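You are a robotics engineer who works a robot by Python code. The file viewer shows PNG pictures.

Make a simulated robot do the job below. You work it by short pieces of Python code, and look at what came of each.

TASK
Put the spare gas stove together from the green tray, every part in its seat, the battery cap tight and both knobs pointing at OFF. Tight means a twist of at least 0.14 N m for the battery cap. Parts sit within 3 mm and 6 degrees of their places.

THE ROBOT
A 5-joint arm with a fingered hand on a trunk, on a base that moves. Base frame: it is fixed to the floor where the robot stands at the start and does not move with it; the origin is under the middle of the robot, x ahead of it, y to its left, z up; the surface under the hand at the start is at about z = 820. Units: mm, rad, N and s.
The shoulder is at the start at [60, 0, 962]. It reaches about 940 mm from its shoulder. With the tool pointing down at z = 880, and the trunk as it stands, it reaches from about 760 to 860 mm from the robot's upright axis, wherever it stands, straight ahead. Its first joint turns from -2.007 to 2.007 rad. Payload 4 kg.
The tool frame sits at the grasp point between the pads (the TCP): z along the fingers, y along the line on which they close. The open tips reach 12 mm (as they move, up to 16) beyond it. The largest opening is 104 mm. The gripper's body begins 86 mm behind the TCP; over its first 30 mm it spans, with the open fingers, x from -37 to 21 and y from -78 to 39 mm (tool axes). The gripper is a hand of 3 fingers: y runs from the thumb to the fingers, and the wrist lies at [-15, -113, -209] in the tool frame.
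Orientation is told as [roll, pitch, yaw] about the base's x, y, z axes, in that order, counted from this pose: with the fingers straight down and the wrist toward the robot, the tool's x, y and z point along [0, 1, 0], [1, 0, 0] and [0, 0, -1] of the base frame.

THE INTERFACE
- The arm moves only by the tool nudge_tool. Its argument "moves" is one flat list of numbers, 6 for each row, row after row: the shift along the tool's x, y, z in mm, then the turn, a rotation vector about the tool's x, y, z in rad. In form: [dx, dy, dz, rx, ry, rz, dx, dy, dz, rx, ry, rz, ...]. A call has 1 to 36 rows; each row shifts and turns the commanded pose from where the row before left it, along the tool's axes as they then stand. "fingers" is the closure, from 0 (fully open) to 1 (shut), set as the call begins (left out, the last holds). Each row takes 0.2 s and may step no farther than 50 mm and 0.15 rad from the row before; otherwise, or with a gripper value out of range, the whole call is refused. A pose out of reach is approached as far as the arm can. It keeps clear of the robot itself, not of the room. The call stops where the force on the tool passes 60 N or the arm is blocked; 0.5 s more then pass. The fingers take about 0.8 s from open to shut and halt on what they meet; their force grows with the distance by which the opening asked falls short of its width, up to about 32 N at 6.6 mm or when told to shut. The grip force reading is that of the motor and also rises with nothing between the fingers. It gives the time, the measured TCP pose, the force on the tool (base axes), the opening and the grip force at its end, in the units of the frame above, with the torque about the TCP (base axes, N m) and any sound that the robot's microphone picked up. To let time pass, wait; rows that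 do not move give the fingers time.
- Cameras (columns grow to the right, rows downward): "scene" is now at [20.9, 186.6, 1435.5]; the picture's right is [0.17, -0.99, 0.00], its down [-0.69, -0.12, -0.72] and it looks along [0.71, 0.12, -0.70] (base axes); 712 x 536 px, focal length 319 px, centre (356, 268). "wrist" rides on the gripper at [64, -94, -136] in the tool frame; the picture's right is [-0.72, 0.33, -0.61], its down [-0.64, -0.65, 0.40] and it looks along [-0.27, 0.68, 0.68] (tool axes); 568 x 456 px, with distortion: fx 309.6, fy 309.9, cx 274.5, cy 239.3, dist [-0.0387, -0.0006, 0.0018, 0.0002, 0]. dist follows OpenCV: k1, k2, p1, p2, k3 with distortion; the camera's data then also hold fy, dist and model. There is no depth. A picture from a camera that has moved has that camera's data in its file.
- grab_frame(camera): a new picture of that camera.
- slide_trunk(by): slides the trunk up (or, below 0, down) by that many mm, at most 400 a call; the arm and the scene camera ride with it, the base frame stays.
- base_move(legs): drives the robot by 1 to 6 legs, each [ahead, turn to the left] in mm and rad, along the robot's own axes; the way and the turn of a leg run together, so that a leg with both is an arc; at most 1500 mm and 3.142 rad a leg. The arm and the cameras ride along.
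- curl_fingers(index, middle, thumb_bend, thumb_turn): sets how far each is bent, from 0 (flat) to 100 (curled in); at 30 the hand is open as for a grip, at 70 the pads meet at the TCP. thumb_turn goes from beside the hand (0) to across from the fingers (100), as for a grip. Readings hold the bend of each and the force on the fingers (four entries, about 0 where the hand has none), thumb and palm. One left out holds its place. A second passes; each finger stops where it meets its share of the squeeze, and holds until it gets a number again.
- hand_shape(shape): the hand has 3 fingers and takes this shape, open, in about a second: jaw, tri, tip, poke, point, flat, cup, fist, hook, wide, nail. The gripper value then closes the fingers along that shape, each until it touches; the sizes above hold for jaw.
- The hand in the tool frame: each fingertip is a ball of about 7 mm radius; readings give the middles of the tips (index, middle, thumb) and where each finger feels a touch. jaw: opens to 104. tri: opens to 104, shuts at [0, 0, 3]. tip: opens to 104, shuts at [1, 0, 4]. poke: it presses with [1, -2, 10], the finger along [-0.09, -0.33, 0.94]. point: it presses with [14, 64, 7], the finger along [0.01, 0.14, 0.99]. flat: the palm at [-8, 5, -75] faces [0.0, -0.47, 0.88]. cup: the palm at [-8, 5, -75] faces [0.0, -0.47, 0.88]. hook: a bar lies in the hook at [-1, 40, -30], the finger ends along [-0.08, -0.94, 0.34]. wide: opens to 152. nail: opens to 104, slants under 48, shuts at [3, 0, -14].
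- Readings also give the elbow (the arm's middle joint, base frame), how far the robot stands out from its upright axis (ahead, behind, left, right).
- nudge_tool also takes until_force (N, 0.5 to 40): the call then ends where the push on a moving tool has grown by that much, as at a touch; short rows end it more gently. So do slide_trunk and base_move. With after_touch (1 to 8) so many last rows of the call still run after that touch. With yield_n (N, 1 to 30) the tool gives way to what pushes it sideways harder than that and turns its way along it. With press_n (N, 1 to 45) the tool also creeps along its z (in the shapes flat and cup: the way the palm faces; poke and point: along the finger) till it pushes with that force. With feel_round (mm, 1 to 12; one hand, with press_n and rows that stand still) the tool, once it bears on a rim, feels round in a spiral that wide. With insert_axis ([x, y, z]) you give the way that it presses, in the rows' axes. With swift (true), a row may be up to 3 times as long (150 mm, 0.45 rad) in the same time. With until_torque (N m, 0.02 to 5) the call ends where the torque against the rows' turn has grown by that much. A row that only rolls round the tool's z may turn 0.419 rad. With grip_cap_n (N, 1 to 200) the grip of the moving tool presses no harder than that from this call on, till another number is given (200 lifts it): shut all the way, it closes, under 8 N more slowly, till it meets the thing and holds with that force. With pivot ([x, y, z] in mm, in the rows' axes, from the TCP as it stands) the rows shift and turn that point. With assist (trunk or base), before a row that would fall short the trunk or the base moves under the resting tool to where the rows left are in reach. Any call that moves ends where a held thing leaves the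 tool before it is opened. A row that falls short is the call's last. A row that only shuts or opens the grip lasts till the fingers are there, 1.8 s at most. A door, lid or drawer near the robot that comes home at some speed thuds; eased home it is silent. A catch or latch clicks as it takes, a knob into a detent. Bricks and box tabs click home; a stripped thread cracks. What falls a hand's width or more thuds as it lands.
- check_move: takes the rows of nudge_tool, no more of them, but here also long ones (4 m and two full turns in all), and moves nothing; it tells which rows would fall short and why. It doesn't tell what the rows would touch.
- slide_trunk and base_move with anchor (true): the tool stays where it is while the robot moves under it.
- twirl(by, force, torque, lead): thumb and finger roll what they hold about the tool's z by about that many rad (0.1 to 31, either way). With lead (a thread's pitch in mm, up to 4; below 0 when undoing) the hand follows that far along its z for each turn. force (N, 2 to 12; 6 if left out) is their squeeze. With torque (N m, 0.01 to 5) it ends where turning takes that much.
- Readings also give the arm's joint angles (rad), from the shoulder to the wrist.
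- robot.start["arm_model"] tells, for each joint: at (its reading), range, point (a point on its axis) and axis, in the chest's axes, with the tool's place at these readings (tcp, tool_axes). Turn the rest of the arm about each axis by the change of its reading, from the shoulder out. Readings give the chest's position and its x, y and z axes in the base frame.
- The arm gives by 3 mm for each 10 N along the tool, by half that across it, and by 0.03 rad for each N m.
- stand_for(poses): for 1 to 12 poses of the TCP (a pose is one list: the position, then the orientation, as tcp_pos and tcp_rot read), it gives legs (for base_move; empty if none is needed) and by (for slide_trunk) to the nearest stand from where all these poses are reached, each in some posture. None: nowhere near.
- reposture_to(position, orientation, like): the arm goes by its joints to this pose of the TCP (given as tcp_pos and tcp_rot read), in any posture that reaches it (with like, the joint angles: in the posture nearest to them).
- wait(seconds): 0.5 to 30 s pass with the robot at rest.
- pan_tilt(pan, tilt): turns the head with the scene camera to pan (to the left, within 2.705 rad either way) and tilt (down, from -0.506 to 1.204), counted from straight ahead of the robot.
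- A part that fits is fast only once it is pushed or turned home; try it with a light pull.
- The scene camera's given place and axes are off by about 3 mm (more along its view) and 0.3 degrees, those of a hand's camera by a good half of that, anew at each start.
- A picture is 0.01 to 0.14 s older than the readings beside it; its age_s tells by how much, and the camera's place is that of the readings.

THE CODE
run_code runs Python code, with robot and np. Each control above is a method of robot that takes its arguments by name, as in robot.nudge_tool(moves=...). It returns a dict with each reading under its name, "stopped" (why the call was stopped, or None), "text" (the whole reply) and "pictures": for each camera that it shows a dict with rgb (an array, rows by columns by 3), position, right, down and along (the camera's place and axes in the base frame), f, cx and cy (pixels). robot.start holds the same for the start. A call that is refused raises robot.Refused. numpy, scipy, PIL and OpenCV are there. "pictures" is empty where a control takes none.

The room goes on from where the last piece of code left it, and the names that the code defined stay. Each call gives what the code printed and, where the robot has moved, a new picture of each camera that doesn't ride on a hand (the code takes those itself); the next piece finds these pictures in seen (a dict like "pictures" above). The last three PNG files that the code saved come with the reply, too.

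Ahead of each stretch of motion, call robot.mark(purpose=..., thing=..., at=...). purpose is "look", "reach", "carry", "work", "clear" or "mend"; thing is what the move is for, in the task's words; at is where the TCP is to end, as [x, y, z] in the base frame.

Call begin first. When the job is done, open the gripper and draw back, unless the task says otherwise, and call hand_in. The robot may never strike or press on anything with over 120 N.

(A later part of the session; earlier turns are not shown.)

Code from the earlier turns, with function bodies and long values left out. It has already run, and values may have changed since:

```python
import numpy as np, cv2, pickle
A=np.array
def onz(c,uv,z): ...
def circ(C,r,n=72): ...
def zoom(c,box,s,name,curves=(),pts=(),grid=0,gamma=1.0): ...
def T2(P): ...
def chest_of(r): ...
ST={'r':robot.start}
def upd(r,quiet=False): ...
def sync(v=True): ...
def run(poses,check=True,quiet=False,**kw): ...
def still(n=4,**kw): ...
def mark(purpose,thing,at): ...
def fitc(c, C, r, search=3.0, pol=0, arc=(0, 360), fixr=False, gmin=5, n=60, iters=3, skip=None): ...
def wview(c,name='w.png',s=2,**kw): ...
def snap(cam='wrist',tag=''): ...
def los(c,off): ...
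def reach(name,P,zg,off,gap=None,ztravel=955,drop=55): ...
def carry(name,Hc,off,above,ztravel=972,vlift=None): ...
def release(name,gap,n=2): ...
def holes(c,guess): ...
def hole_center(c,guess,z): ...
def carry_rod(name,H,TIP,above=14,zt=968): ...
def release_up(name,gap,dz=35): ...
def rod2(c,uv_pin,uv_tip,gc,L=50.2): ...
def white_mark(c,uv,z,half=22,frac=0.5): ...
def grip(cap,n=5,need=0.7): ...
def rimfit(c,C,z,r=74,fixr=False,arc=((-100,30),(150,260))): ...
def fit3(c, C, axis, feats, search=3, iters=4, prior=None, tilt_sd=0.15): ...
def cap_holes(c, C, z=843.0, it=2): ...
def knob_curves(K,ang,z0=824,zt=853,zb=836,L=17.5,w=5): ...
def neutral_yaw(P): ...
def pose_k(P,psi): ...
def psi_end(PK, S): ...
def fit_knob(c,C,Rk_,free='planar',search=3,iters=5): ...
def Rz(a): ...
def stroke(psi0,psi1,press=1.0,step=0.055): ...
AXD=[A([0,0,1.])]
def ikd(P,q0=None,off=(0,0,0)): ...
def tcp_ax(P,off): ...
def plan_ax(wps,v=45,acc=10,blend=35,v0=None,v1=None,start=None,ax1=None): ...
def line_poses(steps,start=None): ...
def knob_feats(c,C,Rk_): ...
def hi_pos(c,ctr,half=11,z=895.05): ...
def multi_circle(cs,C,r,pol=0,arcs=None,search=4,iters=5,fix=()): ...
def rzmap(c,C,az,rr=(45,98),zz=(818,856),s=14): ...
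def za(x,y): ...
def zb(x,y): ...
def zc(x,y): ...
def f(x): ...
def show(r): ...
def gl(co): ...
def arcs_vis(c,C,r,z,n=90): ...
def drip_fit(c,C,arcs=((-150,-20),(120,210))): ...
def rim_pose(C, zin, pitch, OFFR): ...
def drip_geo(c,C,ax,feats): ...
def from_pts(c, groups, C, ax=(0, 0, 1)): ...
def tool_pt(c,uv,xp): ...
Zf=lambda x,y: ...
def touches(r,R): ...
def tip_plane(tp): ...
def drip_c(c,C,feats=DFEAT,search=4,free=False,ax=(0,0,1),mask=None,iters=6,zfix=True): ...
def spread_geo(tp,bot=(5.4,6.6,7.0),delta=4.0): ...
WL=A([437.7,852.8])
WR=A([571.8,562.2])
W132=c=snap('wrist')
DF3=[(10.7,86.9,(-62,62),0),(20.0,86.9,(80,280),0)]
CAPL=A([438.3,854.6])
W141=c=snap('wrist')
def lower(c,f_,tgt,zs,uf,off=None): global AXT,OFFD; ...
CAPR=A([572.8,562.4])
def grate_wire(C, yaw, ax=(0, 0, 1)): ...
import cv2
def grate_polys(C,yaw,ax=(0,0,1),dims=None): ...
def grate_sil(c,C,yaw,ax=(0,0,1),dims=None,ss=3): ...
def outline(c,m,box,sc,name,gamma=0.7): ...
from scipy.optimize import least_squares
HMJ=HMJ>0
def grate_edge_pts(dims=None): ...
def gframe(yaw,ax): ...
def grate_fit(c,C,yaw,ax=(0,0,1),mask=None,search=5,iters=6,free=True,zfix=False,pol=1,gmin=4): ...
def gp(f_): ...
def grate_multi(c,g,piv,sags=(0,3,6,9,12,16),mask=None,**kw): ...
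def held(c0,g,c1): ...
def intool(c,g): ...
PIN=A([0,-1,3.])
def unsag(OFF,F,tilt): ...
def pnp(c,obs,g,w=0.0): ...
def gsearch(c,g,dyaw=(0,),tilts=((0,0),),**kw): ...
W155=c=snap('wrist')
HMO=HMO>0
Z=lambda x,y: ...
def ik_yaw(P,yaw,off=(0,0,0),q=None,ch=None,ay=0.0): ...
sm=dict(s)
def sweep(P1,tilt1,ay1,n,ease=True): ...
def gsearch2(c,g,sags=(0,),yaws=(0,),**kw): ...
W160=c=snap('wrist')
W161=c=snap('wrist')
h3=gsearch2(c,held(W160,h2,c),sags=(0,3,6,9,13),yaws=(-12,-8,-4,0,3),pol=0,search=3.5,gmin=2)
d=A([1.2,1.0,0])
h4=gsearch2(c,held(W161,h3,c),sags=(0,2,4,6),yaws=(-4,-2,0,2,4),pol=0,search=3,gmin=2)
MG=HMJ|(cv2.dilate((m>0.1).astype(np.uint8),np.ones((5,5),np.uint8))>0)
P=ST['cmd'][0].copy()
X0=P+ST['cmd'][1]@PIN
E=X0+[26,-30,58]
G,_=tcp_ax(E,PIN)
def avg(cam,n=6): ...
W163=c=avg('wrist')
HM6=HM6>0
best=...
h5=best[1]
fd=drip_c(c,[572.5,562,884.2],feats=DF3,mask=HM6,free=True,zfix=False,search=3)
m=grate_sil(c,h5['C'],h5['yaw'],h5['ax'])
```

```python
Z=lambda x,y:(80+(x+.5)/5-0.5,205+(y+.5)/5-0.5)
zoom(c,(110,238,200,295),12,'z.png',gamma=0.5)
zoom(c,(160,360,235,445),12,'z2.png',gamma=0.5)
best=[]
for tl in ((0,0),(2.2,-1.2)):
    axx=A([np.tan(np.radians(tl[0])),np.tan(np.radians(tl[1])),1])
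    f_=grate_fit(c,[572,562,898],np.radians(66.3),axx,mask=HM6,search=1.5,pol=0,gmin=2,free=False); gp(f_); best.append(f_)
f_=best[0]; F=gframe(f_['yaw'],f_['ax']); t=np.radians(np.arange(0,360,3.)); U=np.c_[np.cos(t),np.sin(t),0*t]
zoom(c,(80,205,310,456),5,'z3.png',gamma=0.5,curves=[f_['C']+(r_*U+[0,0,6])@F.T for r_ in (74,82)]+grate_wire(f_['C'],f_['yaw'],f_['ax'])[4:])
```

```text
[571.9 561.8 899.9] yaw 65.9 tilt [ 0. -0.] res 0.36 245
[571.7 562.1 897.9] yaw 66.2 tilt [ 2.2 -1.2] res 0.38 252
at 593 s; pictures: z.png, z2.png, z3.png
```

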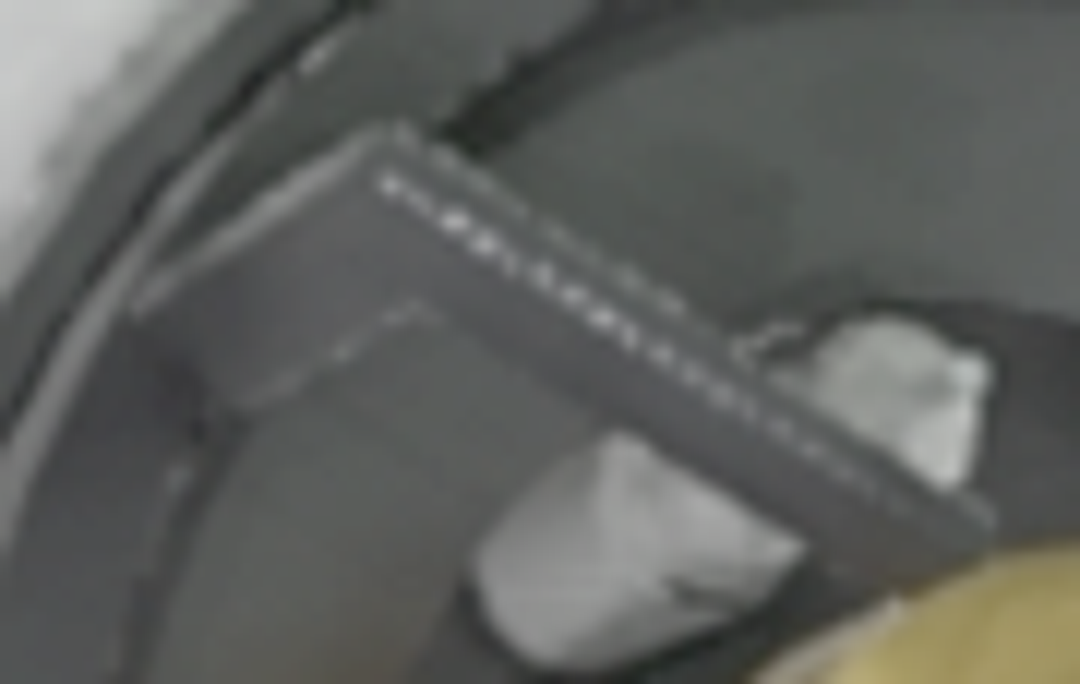

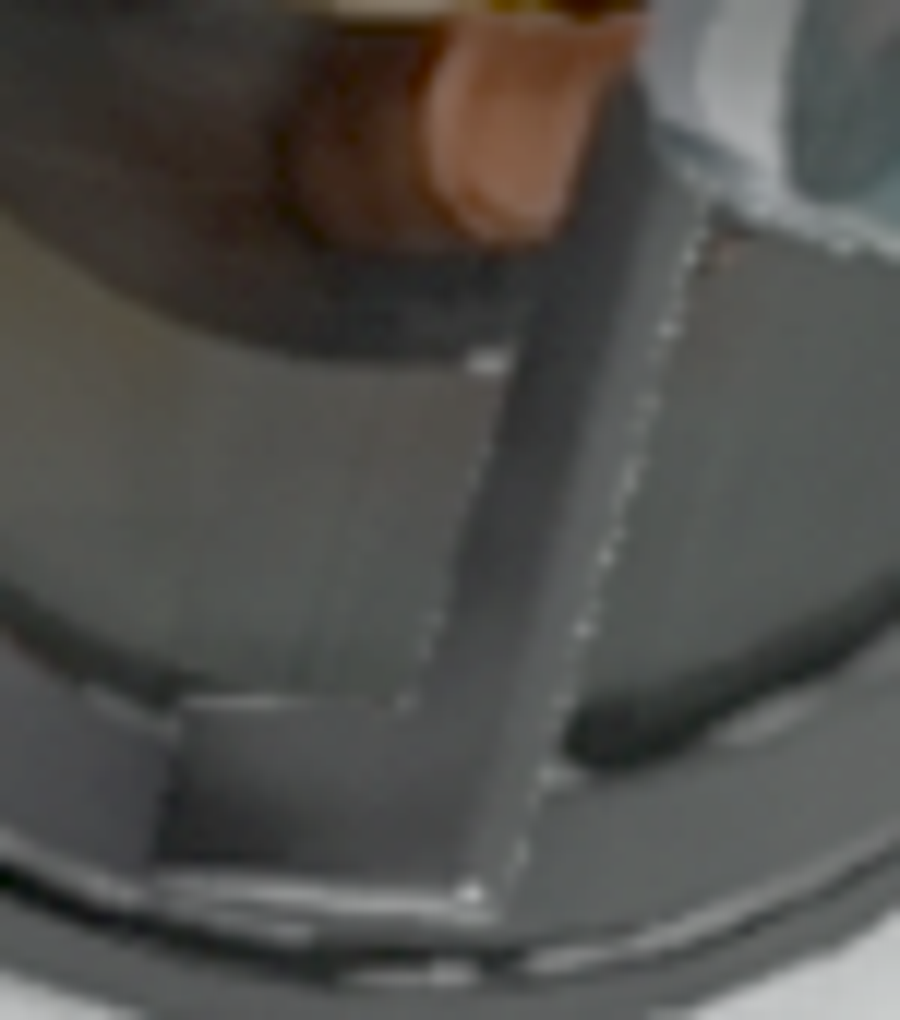

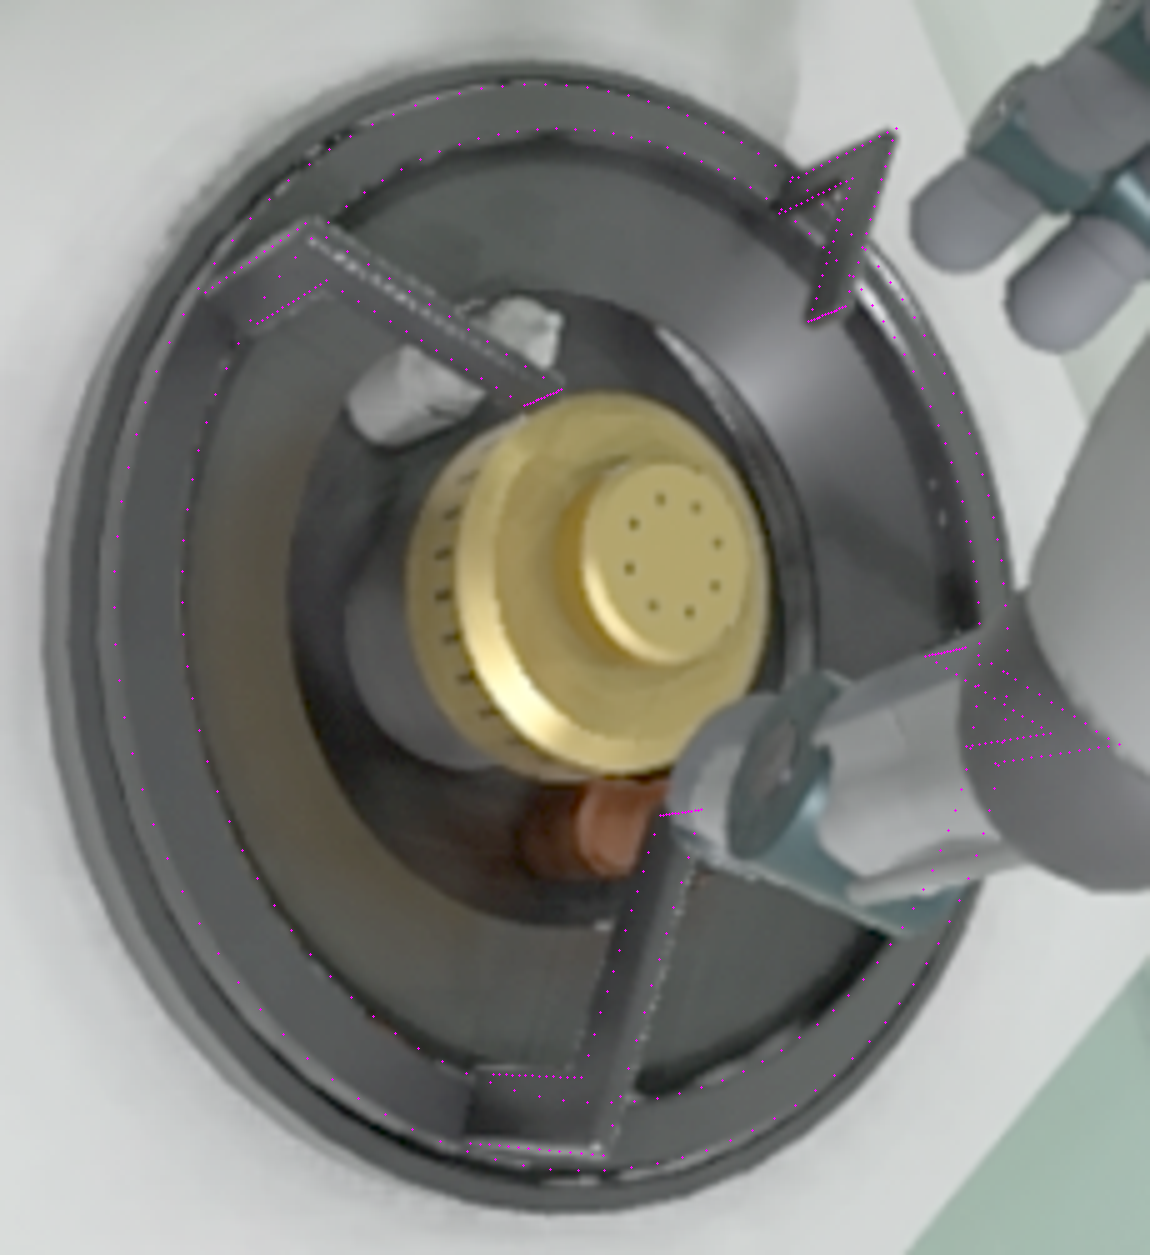

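```python
c5=W155
Zp=lambda x,y:(90+(x+.5)/5-0.5,215+(y+.5)/5-0.5)
hp=holes(c5,A([Zp(693,537),Zp(658,541),Zp(640,577),Zp(646,624),Zp(677,653)]))
for z in (908,909,910):
    Q=onz(c5,hp,z); s_=least_squares(lambda v:np.linalg.norm(Q[:,:2]-v,axis=1)-9.1,[438,854]); print(z,s_.x,np.round(s_.fun,2))
gl=grate_fit(c5,[438.7,852.4,898.5],np.radians(75.8),mask=HMO,search=1.5,pol=0,gmin=2,free=False); gp(gl)
c6=W160
gl2=grate_fit(c6,[438.7,852.4,898.5],np.radians(75.8),search=2.5,pol=0,gmin=2,free=False,zfix=True); gp(gl2)
fd2=drip_c(c6,[438,853.5,884.2],feats=DF3,free=False,zfix=True,search=3); print('drip',fd2['C'],fd2['res'])
m=grate_sil(c6,gl2['C'],gl2['yaw'],gl2['ax']); outline(c6,m,(0,0,215,135),6,'z.png',gamma=0.55)
for z in (908,909): Cc,rr=cap_holes(c6,CAPL,z); print(Cc,rr.mean(),rr.std())
fr=fitc(c6,[438,854,909],14.5,search=2.5); print(fr['C'],fr['r'])
```

```text
908 [439.022 853.973] [-0.02  0.03 -0.   -0.02  0.01]
909 [438.3   853.583] [-0.07  0.02  0.01 -0.03 -0.03]
910 [437.58  853.194] [-0.11  0.02  0.02 -0.03 -0.08]
[439.  852.6 898.8] yaw 75.7 tilt [ 0. -0.] res 0.38 219
[438.6 850.6 898.5] yaw 76.0 tilt [-0.  0.] res 0.37 167
drip [438.054 852.441 884.199] 0.1455895024280327
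[437.375 858.578 908.   ] 11.615549413255128 2.8649087139032536
[437.333 858.196 909.   ] 12.529707021217474 2.10632253489742
[436.421 853.055 909.   ] 16.371386297378702
at 593 s; pictures: z.png
```

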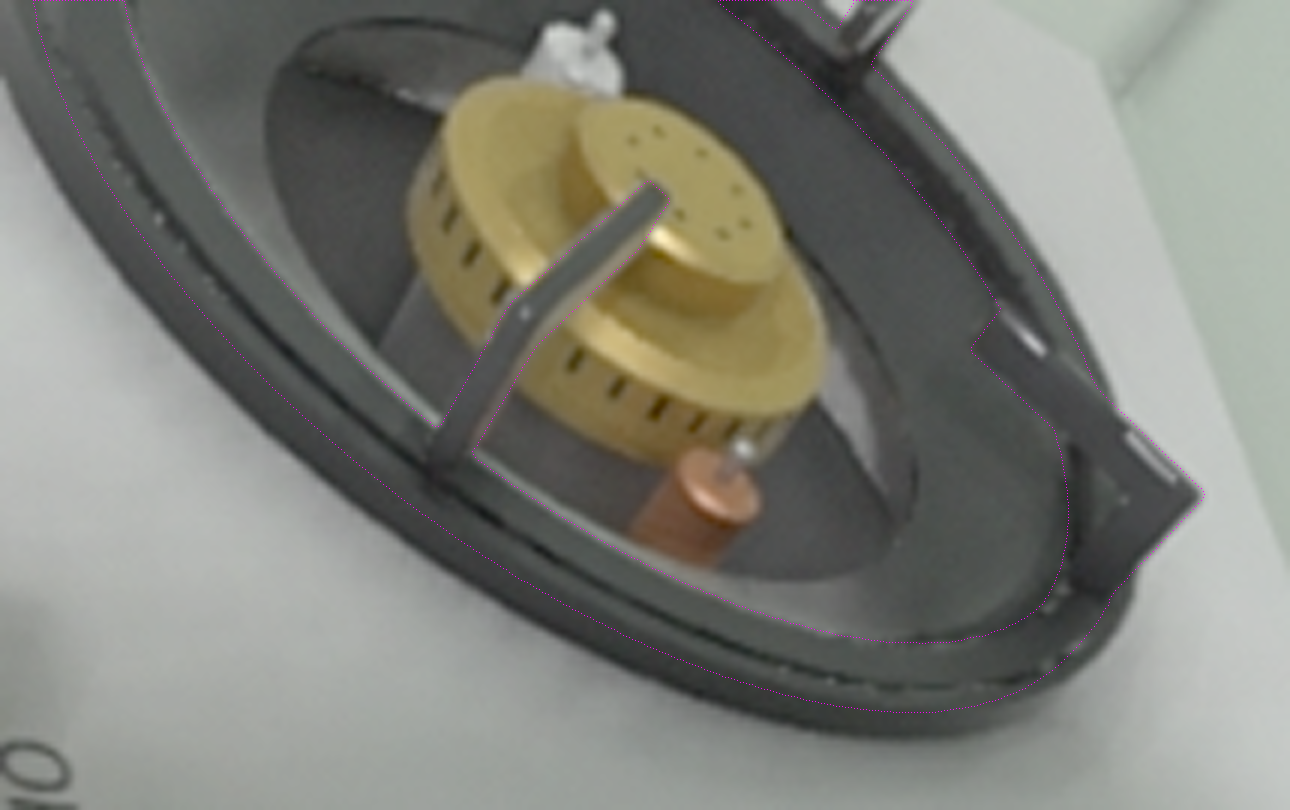

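```python
THP=A([0.2,-23.5,3.1])
def left_targets(g):
    F=gframe(g['yaw'],g['ax']); return g['C']+F@A([0,73,29.5]),F[:,0]
T0,fw=left_targets(gl)
ch=chest_of(ST['r'])
for ay in (-0.09,-0.15,-0.2):
    AXD[0]=A([0.05,ay,0]); AXD[0][2]=np.sqrt(1-AXD[0]@AXD[0])
    for X in (T0-13*fw+[0,0,22],T0-13*fw+[0,0,36],T0-3*fw):
        q,R2,e=ikd(X,off=THP); print(ay,round(e,2),np.round(q,2),round(np.degrees(np.arctan2(R2[1,1],R2[0,1])),1))
print(T0,T2(T0),fw)
```

```text
-0.09 0.0 [-1.93  1.07  0.44  0.9  -0.07] 74.4
-0.09 0.0 [-1.93  1.13  0.28  1.   -0.07] 74.4
-0.09 0.0 [-1.93  1.18  0.29  0.94 -0.07] 74.4
-0.15 0.0 [-1.93  0.95  0.67  0.72 -0.07] 74.2
-0.15 0.0 [-1.93  0.96  0.62  0.77 -0.07] 74.2
-0.15 0.0 [-1.93  1.01  0.61  0.71 -0.07] 74.2
-0.2 0.0 [-1.93  0.89  0.79  0.61 -0.07] 74.0
-0.2 0.0 [-1.93  0.89  0.75  0.64 -0.07] 74.0
-0.2 0.0 [-1.93  0.95  0.75  0.59 -0.07] 74.1
[368.244 870.655 928.345] [706. 629.] [0.247 0.969 0.   ]
at 593 s; pictures: none, as the robot has not moved
```

```python
AXD[0]=A([0.05,-0.14,0]); AXD[0][2]=np.sqrt(1-AXD[0]@AXD[0])
H,RH=tcp_ax(T0-14*fw+[0,0,24],THP)
Gt,_=tcp_ax(T0-4*fw,THP)
mark('reach','pan support',Gt)
poses=plan_ax([H+[22,-36,16],H],v=40,acc=10,blend=30)
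print([round(P_[2]) for P_,_ in poses])
r=run(poses,fingers=0.8)
r=still(2)
W164=c=avg('wrist',4); p,R=c['pose']; print(c['dread'])
gl3=grate_fit(c,gl['C'],gl['yaw'],mask=HMO,search=3,pol=0,gmin=2,free=False); gp(gl3)
fd3=drip_c(c,[438,853.5,884.2],feats=DF3,mask=HMO,free=False,zfix=False,search=3); print('drip',fd3['C'],fd3['res'])
for z in (908,909): Cc,rr=cap_holes(c,CAPL,z); print(Cc,rr.mean(),rr.std())
m=grate_sil(c,gl3['C'],gl3['yaw'],gl3['ax']); outline(c,m,(120,215,410,456),4,'z.png',gamma=0.55)
```

```text
[989, 988, 987, 985, 983, 982, 980, 978, 977, 974, 968, 962, 959]
Traceback (most recent call last):
  File "code235", line 7, in <module>
    r=run(poses,fingers=0.8)
Exception: would fall short: row 9, 10, 11, 12, 13 (row 9: the arm would meet the robot's body; short by 38.0 mm and 0.035 rad; another posture of the arm reaches the last pose; with assist the robot looks for a place from which the rows are in reach)
fingertips at the last pose, as now bent (base frame): [[376.0, 916.0, 959.0], [392.0, 912.0, 960.0], [361.0, 843.0, 950.0]]
at 593 s; pictures: scene
```

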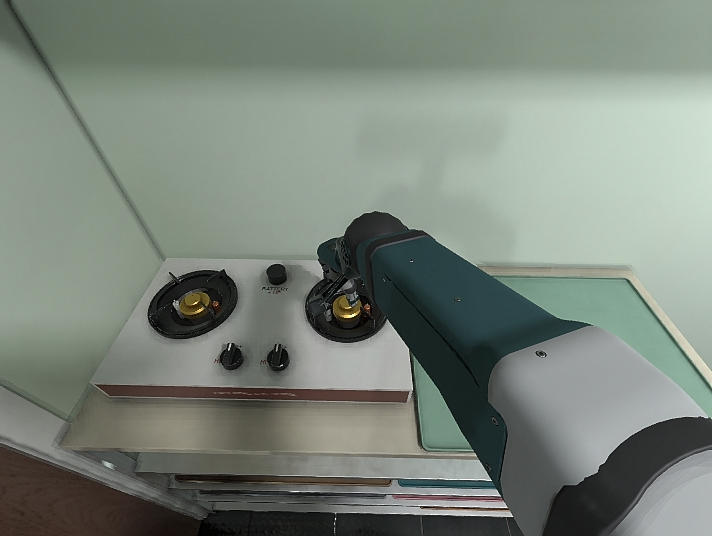

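```python
zoom(sm,(60,430,300,536),5,'z.png',gamma=0.6)
zoom(sm,(470,430,712,536),5,'z2.png',gamma=0.6)
print(T2(sm['position']),sm['position'][2])
for u in ((205,519),(560,520),(300,512),(450,515)):
    print(u,[T2(onz(sm,A(u,float),z)).tolist() for z in (0,80,150)])
print([T2(onz(sm,A(u,float),820)).tolist() for u in ((100,449),(400,455),(680,464))])
```

```text
[349. 239.] 1431.9726029051428
(205, 519) [[488.0, 773.0], [480.0, 743.0], [473.0, 717.0]]
(560, 520) [[504.0, -485.0], [495.0, -444.0], [488.0, -409.0]]
(300, 512) [[513.0, 439.0], [503.0, 428.0], [495.0, 418.0]]
(450, 515) [[512.0, -97.0], [503.0, -79.0], [495.0, -62.0]]
[[500.0, 680.0], [499.0, 165.0], [493.0, -304.0]]
at 593 s; pictures: z.png, z2.png
```

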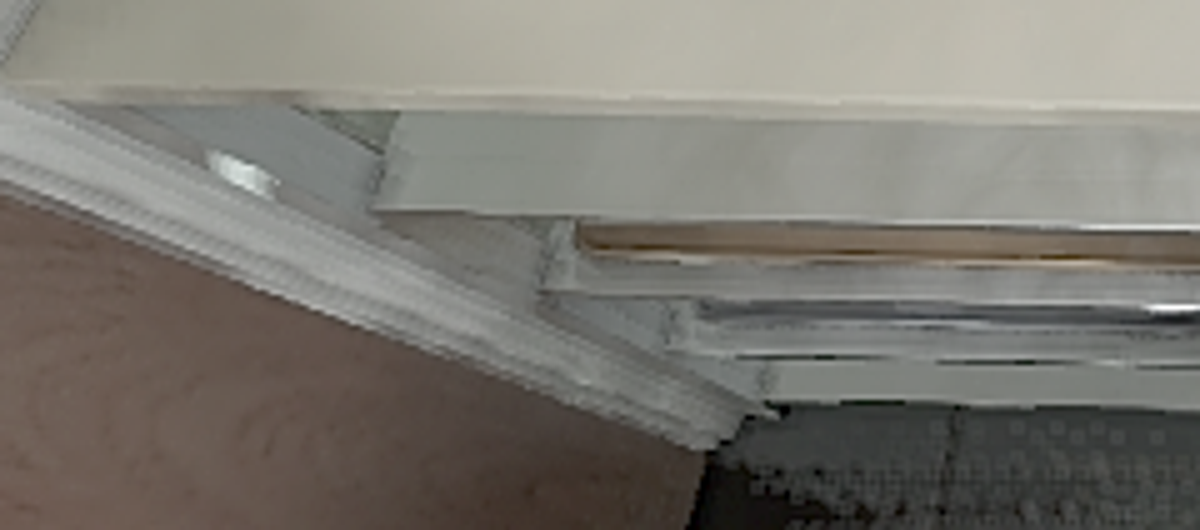

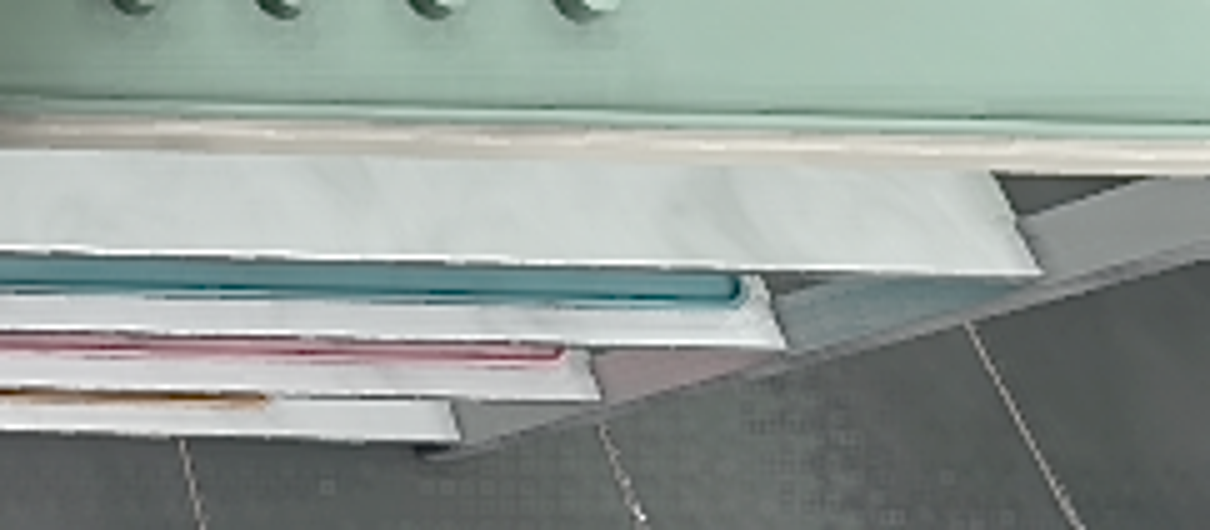

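```python
r=robot.base_move(legs=[[-40,0.45]]); upd(r); sync()
print(r['robot x, y, heading'],T2([*r['robot x, y, heading'][:2],0]),T2(ST['cmd'][0]))
W165=c=avg('wrist',4); wview(c,gamma=0.6)
AXD[0]=A([0.08,-0.09,0]); AXD[0][2]=np.sqrt(1-AXD[0]@AXD[0])
H,RH=tcp_ax(T0-14*fw+[0,0,24],THP); print(np.degrees(np.arctan2(RH[1,1],RH[0,1])))
poses=plan_ax([H+[-3,-30,14],H],v=34,acc=10,blend=25)
r=run(poses,fingers=0.8)
r=still(2)
W164=c=avg('wrist',4); p,R=c['pose']; print(c['dread'])
gl3=grate_fit(c,gl['C'],gl['yaw'],mask=HMO,search=3.5,pol=0,gmin=2,free=False); gp(gl3)
fd3=drip_c(c,[438,853.5,884.2],feats=DF3,mask=HMO,free=False,zfix=False,search=4); print('drip',fd3['C'],fd3['res'])
for z in (908,909): Cc,rr=cap_holes(c,CAPL,z); print(Cc,rr.mean(),rr.std())
m=grate_sil(c,gl3['C'],gl3['yaw'],gl3['ax']); outline(c,m,(120,215,410,456),4,'z.png',gamma=0.55)
```

```text
time=594.5 | tcp_pos=[291.6, 736.2, 988.0] | tcp_rot=[-0.153, -0.048, 1.423] | contact_force=[0.0, -0.3, -0.4] | wrist_torque=[0.04, -0.03, 0.01] | finger_gap=60.8 | grasp_force=0.0 | finger forces=[0.1, 0.1, 0.0, 0.0, 0.0, 0.0] | stopped: None
    {'fingertips': [[5.9, 37.3, 4.0], [-11.2, 36.6, 4.0], [0.1, -37.1, 3.3]], 'bend': [47.0, 47.0, 47.0, 100.0]}
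   aim [292.17 738.1  988.85] [-0.151 -0.049  1.422]  meas-aim [-0.57 -1.9  -0.85]  aim-tracked [-252.84  180.84   -0.13]
[41.5, 180.4, -0.244] [115. 145.] [580. 542.]
73.7911624765653
time=596.5 | tcp_pos=[371.2, 879.7, 958.3] | tcp_rot=[-0.078, -0.09, 1.286] | contact_force=[-0.2, 1.0, -0.4] | wrist_torque=[-0.03, -0.05, -0.01] | finger_gap=29.8 | grasp_force=0.0 | finger forces=[0.1, 0.1, 0.1, 0.1, 0.0, 0.0] | stopped: None
    {'fingertips': [[5.9, 22.1, 4.3], [-10.7, 21.5, 4.0], [0.0, -23.0, 3.1]], 'bend': [58.0, 58.0, 59.0, 100.0]}
time=597.0 | tcp_pos=[372.1, 879.0, 957.9] | tcp_rot=[-0.078, -0.089, 1.286] | contact_force=[-0.4, 0.2, -0.9] | wrist_torque=[0.01, 0.02, 0.02] | finger_gap=29.8 | grasp_force=0.0 | finger forces=[0.1, 0.1, 0.1, 0.0, 0.1, 0.1] | stopped: None
    {'mean force': [0.36, 0.09, 0.1], 'fingertips': [[5.9, 22.1, 4.3], [-10.7, 21.5, 4.0], [0.0, -23.0, 3.1]], 'bend': [58.0, 58.0, 59.0, 100.0]}
[ 0.444  0.776 -0.653]
[438.  854.6 898.7] yaw 75.5 tilt [ 0. -0.] res 0.36 137
drip [436.682 855.504 884.943] 0.10963480370084366
[439.084 856.057 908.   ] 9.134804043307874 0.0693439360725932
[438.098 855.715 909.   ] 9.08133948435066 0.06893807701517246
at 597 s; pictures: scene, w.png, z.png
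```

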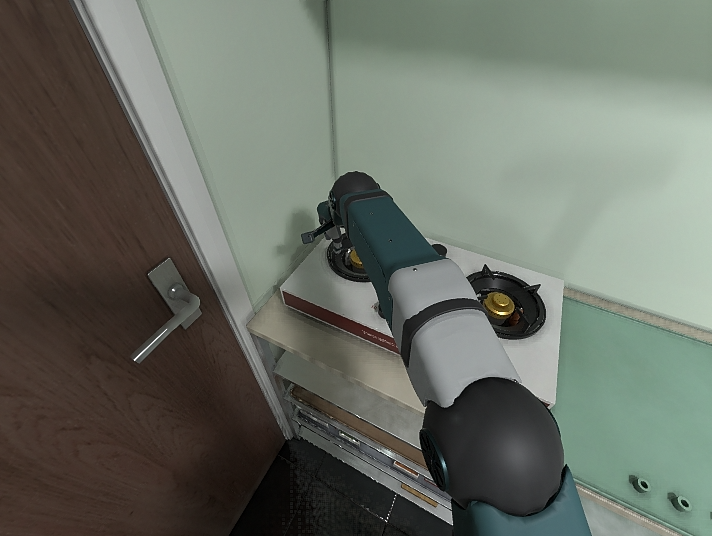

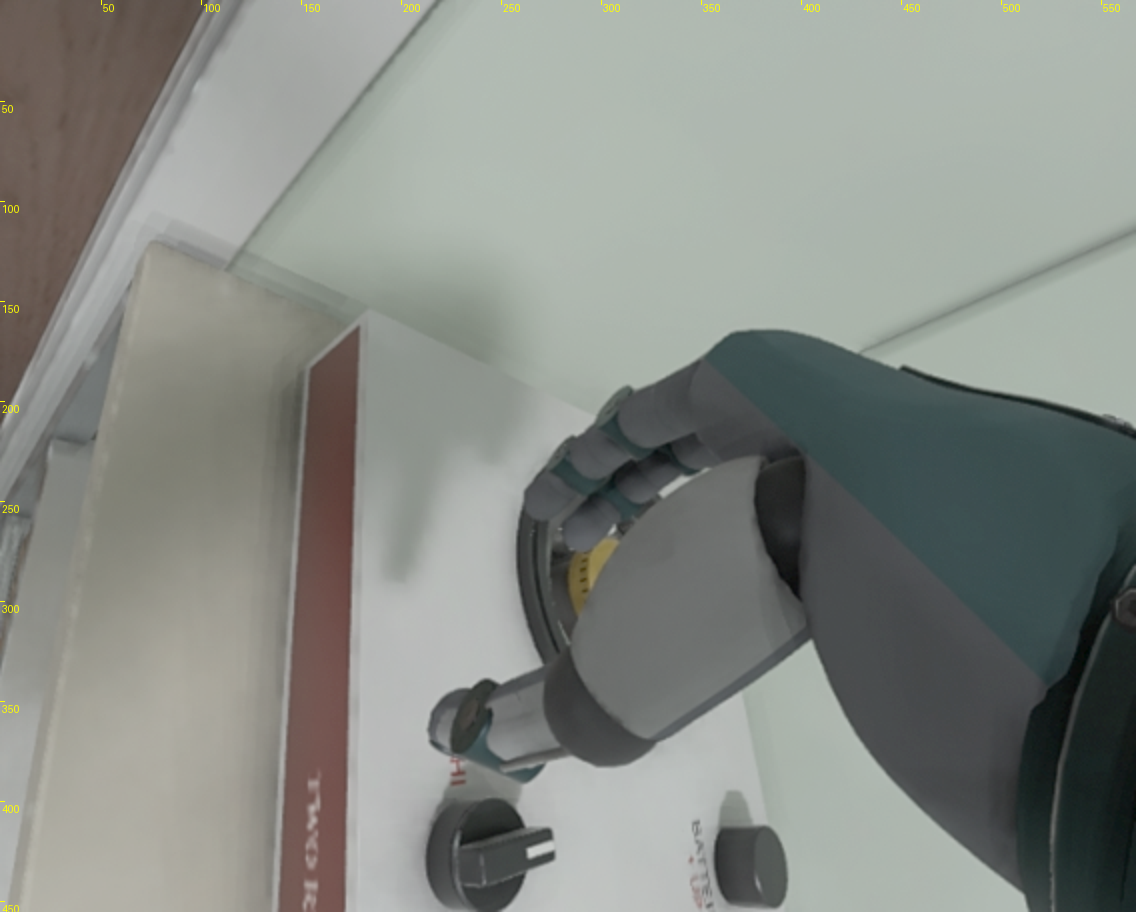

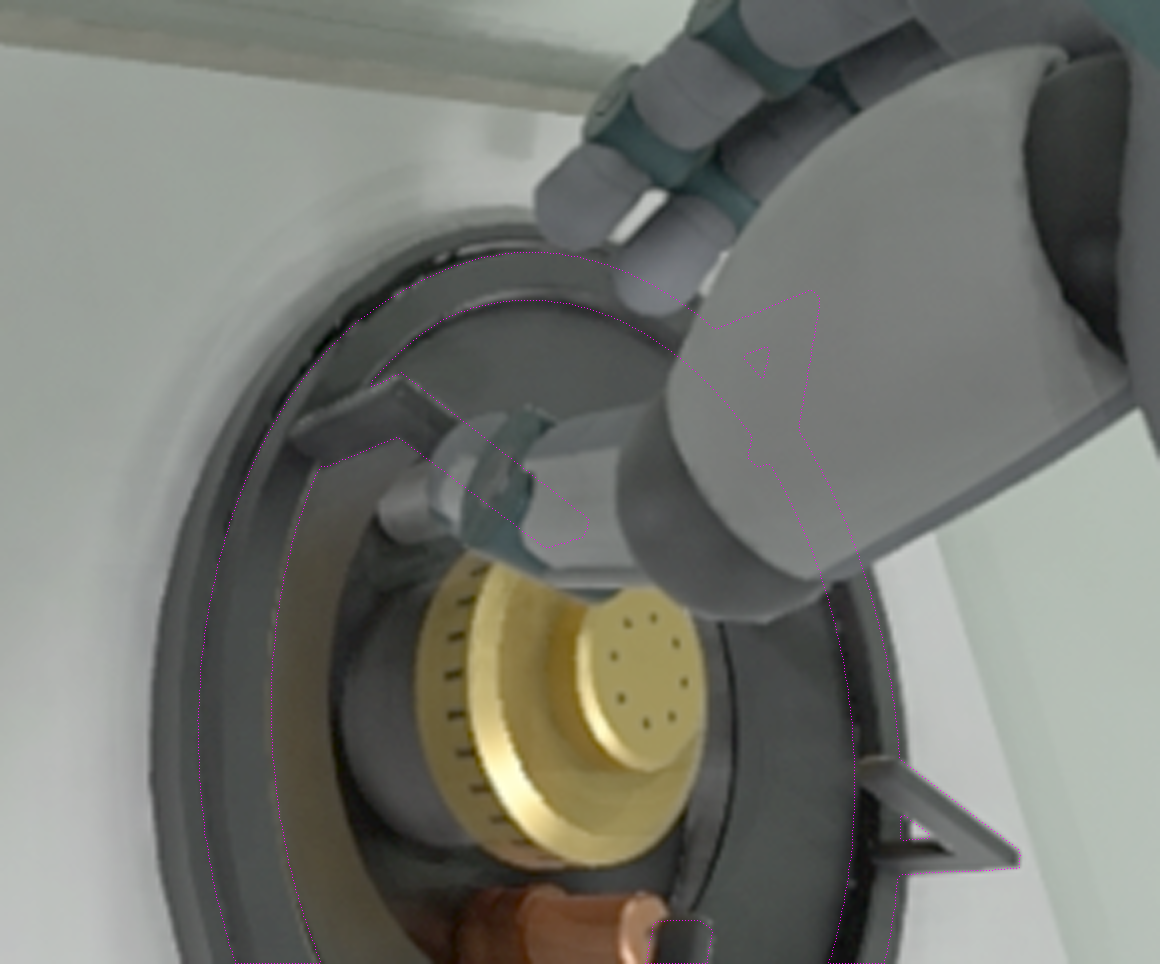

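```python
THP=A(r['fingertips'][2]); T0,fw=left_targets(gl3)
def for_thumb(X): return ST['cmd'][0]+X-(p+R@THP)
Pa=for_thumb(T0-13*fw); Pb=for_thumb(T0-3.5*fw)
mark('work','pan support',Pb)
r=run(line_poses([(Pa+[0,0,4]-fw,7),(Pa+2*fw,4),(Pb,1.5)]),until_force=5)
r=still(1)
W166=c=avg('wrist',4); print(c['dread'])
gl4=grate_fit(c,gl3['C']+2*fw,gl3['yaw']-0.03,mask=HMO,search=3.5,pol=0,gmin=2,free=False); gp(gl4)
fd4=drip_c(c,fd3['C'],feats=DF3,mask=HMO,free=False,zfix=False,search=4); print('drip',fd4['C'],fd4['res'])
for z in (908,909): Cc,rr=cap_holes(c,[438.3,855.8],z); print(Cc,rr.mean(),rr.std())
m=grate_sil(c,gl4['C'],gl4['yaw'],gl4['ax']); outline(c,m,(140,215,430,456),4,'z.png',gamma=0.55)
```

```text
time=599.6 | tcp_pos=[372.8, 891.6, 933.3] | tcp_rot=[-0.077, -0.089, 1.288] | contact_force=[0.0, -1.0, 0.0] | wrist_torque=[-0.02, -0.02, 0.05] | finger_gap=29.8 | grasp_force=0.1 | finger forces=[0.0, 0.0, 0.0, 0.0, 0.7, 0.0] | stopped: None
    {'touch': [None, None, [-0.2, -16.7, 3.8]], 'fingertips': [[5.9, 22.1, 4.3], [-10.7, 21.5, 4.0], [0.7, -23.7, 3.0]], 'bend': [58.0, 58.0, 59.0, 100.0]}
   aim [372.62 891.14 933.15] [-0.081 -0.09   1.292]  meas-aim [0.18 0.46 0.15]  aim-tracked [-0.04  0.18  0.07]
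time=600.1 | tcp_pos=[372.8, 891.8, 932.9] | tcp_rot=[-0.077, -0.089, 1.288] | contact_force=[0.5, -0.7, 0.3] | wrist_torque=[0.03, 0.02, -0.01] | finger_gap=31.1 | grasp_force=0.2 | finger forces=[0.1, 0.0, 0.0, 0.0, 0.9, 0.0] | stopped: None
    {'mean force': [-0.6, -0.93, -0.45], 'touch': [None, None, [0.0, -15.9, 3.0]], 'fingertips': [[5.9, 22.1, 4.3], [-10.7, 21.5, 4.0], [-0.3, -23.2, 2.7]], 'bend': [58.0, 58.0, 57.0, 100.0]}
[-1.352  0.212  0.33 ]
[438.5 857.  897.5] yaw 72.4 tilt [ 0. -0.] res 0.33 97
drip [437.677 855.45  884.106] 0.10442550062712297
[439.675 855.084 908.   ] 9.135350213785506 0.059270300076662445
[438.535 854.766 909.   ] 9.072829091958871 0.05886466202611912
at 600 s; pictures: scene, z.png
```

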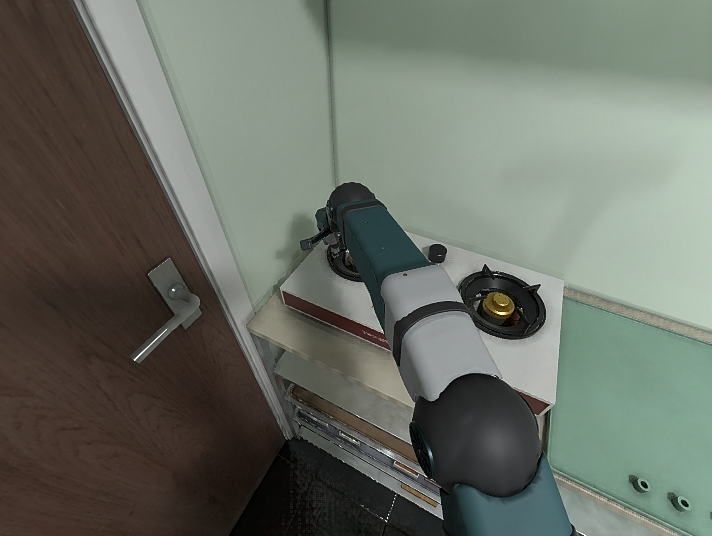

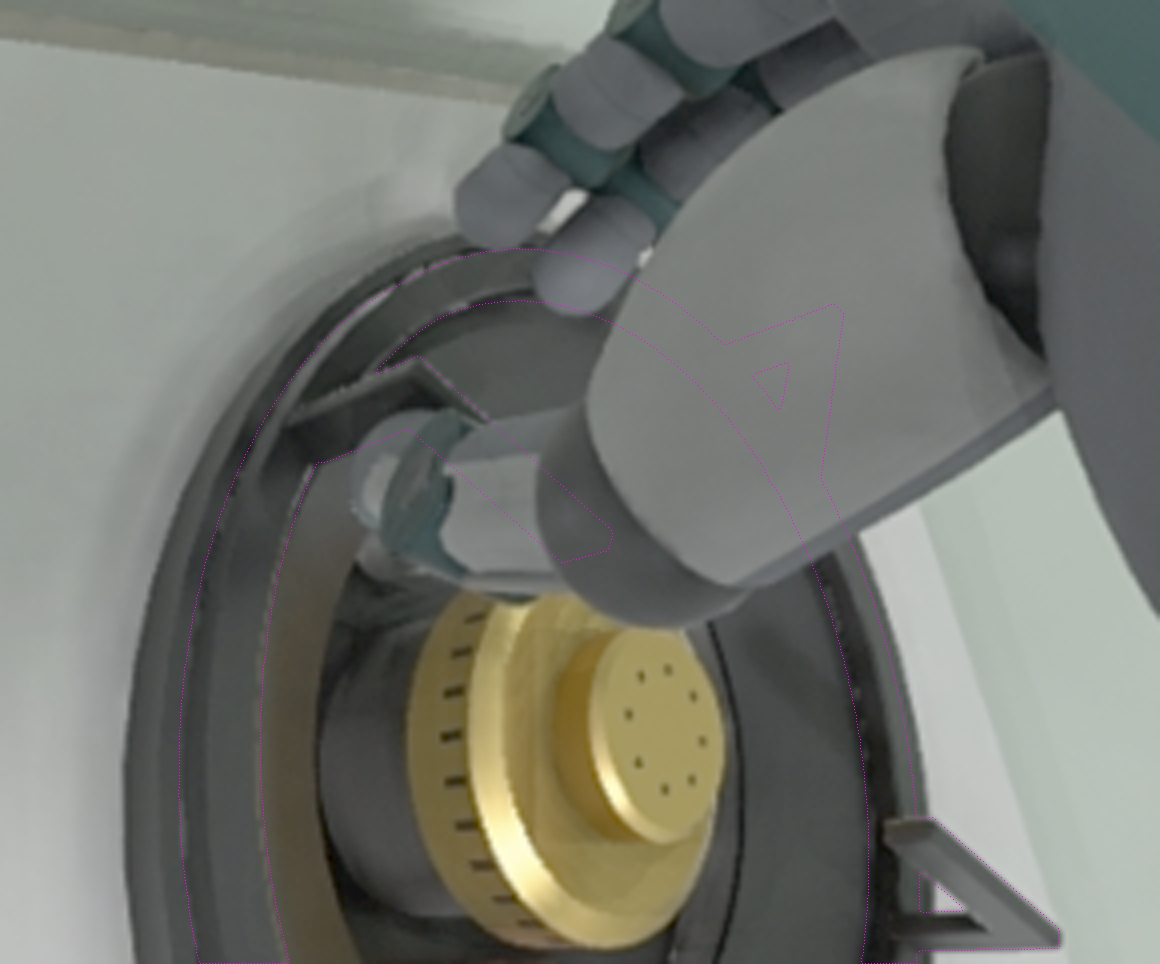

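```python
p,R=c['pose']; F=gframe(gl4['yaw'],gl4['ax']); tp=A(r['fingertips'])
print('tips in support frame',np.round((p+tp@R.T-gl4['C'])@F,1))
for zf in (897.5,898.2,898.8):
    f_=grate_fit(c,[438.5,857,zf],gl4['yaw'],mask=HMO,search=2,pol=0,gmin=2,free=False,zfix=True); gp(f_)
# the well's rim against the cap in the picture taken before the drip tray went in
for nm,cc,Wc in (('left',W132,WL),('right',W141,WR)):
    Cc,rr=cap_holes(cc,Wc,909.0); print(nm,Cc,rr.mean())
c7=W132; Cc,_=cap_holes(c7,WL,909.0)
zoom(c7,(100,225,135,345),10,'z.png',gamma=0.7,curves=[circ([Cc[0],Cc[1],895.05],74.3)])
zoom(c7,(225,190,300,300),10,'z2.png',gamma=0.7,curves=[circ([Cc[0],Cc[1],895.05],74.3)])
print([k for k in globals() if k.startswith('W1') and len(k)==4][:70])
```

```text
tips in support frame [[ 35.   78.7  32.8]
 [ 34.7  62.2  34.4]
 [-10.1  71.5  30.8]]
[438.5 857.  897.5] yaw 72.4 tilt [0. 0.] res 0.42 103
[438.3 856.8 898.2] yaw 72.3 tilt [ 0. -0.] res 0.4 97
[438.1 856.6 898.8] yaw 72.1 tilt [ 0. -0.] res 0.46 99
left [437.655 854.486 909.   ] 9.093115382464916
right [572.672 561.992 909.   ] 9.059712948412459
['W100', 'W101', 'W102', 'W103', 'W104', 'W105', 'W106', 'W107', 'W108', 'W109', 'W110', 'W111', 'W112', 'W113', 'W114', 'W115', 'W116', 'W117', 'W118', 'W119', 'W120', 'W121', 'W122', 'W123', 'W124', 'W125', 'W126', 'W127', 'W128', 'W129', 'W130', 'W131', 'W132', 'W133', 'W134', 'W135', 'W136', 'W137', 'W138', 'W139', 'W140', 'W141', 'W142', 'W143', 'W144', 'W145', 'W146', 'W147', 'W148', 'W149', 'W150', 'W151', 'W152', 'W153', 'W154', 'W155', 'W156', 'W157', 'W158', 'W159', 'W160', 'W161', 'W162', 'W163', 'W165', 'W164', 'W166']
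at 600 s; pictures: z.png, z2.png
```

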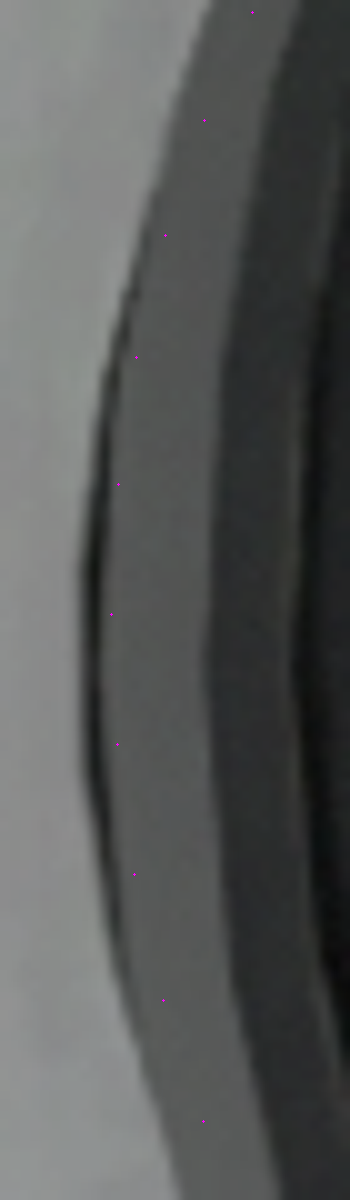

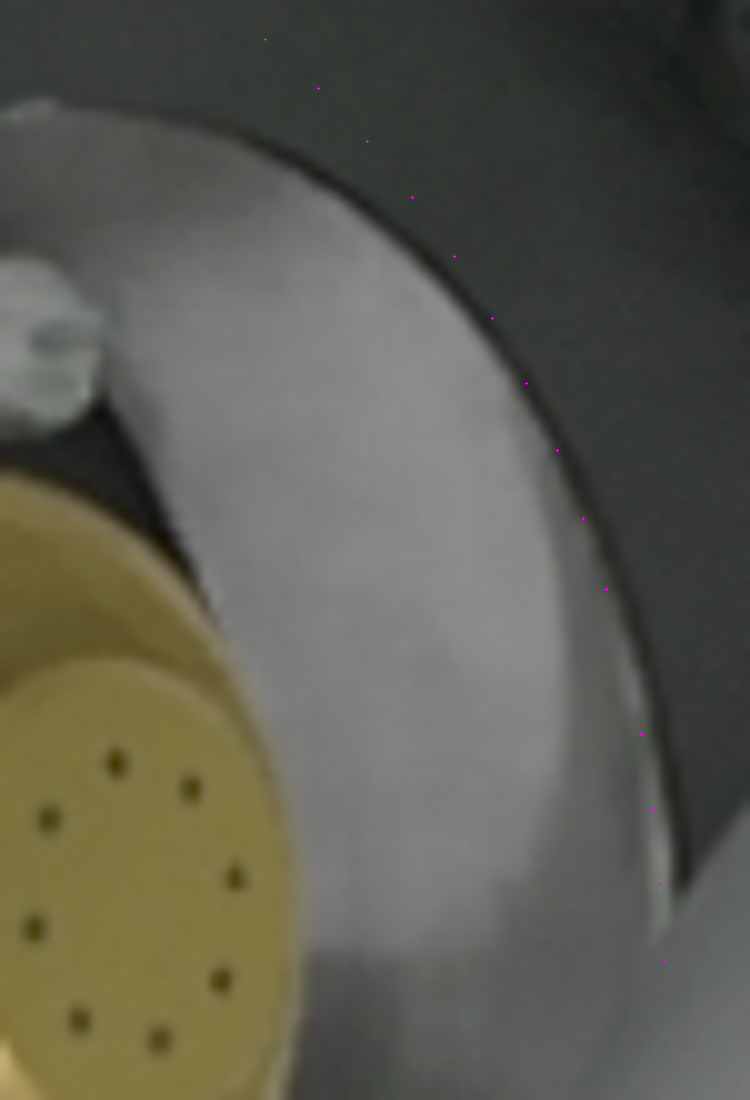

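```python
P=ST['cmd'][0].copy(); fw=F[:,0]; lf=F[:,1]
Pa=P-23.5*fw-8*lf+[0,0,-3.3]; Pb=Pa-7.3*fw
mark('work','pan support',Pb)
r=run(line_poses([(P-5*fw-1*lf,5),(Pa,7),(Pb,1.25)]),until_force=5)
r=still(1)
W167=c=avg('wrist',4); p,R=c['pose']; print(c['dread'])
gl5=grate_fit(c,gl4['C']-2*fw,gl4['yaw']+0.02,mask=HMO,search=3,pol=0,gmin=2,free=False); gp(gl5)
F=gframe(gl5['yaw'],gl5['ax']); tp=A(r['fingertips']); print('tips in support frame',np.round((p+tp@R.T-gl5['C'])@F,1))
fd5=drip_c(c,fd4['C'],feats=DF3,mask=HMO,free=False,zfix=False,search=4); print('drip',fd5['C'],fd5['res'])
for z in (908,909): Cc,rr=cap_holes(c,[438.3,855.2],z); print(Cc,rr.mean(),rr.std())
m=grate_sil(c,gl5['C'],gl5['yaw'],gl5['ax']); outline(c,m,(140,200,430,456),4,'z.png',gamma=0.55)
```

```text
time=603.0 | tcp_pos=[370.8, 858.5, 928.8] | tcp_rot=[-0.084, -0.092, 1.282] | contact_force=[0.2, 0.4, 0.1] | wrist_torque=[-0.01, 0.01, 0.02] | finger_gap=30.9 | grasp_force=0.0 | finger forces=[0.2, 0.2, 0.0, 0.0, 0.0, 0.1] | stopped: None
    {'fingertips': [[5.9, 22.1, 4.3], [-10.7, 21.5, 4.0], [-0.3, -23.2, 2.7]], 'bend': [58.0, 58.0, 58.0, 100.0]}
   aim [370.96 859.41 929.79] [-0.08  -0.09   1.279]  meas-aim [-0.16 -0.91 -0.99]  aim-tracked [ 0.02  0.04 -0.06]
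time=603.3 | tcp_pos=[370.8, 858.6, 928.8] | tcp_rot=[-0.085, -0.09, 1.282] | contact_force=[-0.1, -1.1, -0.5] | wrist_torque=[0.02, -0.03, 0.0] | finger_gap=30.9 | grasp_force=0.1 | finger forces=[0.1, 0.2, 0.0, 0.1, 0.0, 0.0] | stopped: None
    {'mean force': [0.22, 0.52, -0.1], 'fingertips': [[5.9, 22.1, 4.3], [-10.7, 21.5, 4.0], [-0.3, -23.2, 2.7]], 'bend': [58.0, 58.0, 58.0, 100.0]}
[-0.828  0.532  0.025]
[436.  853.5 899.2] yaw 73.5 tilt [0. 0.] res 0.36 125
tips in support frame [[ 10.   69.2  27.9]
 [  9.2  52.7  29.4]
 [-35.4  63.3  25.9]]
drip [437.417 854.454 883.869] 0.11164368167442187
[433.498 852.514 908.   ] 7.609560305344559 1.359614291833284
[433.586 853.855 909.   ] 8.832527097514982 1.85518658519184
at 603 s; pictures: scene, z.png
```

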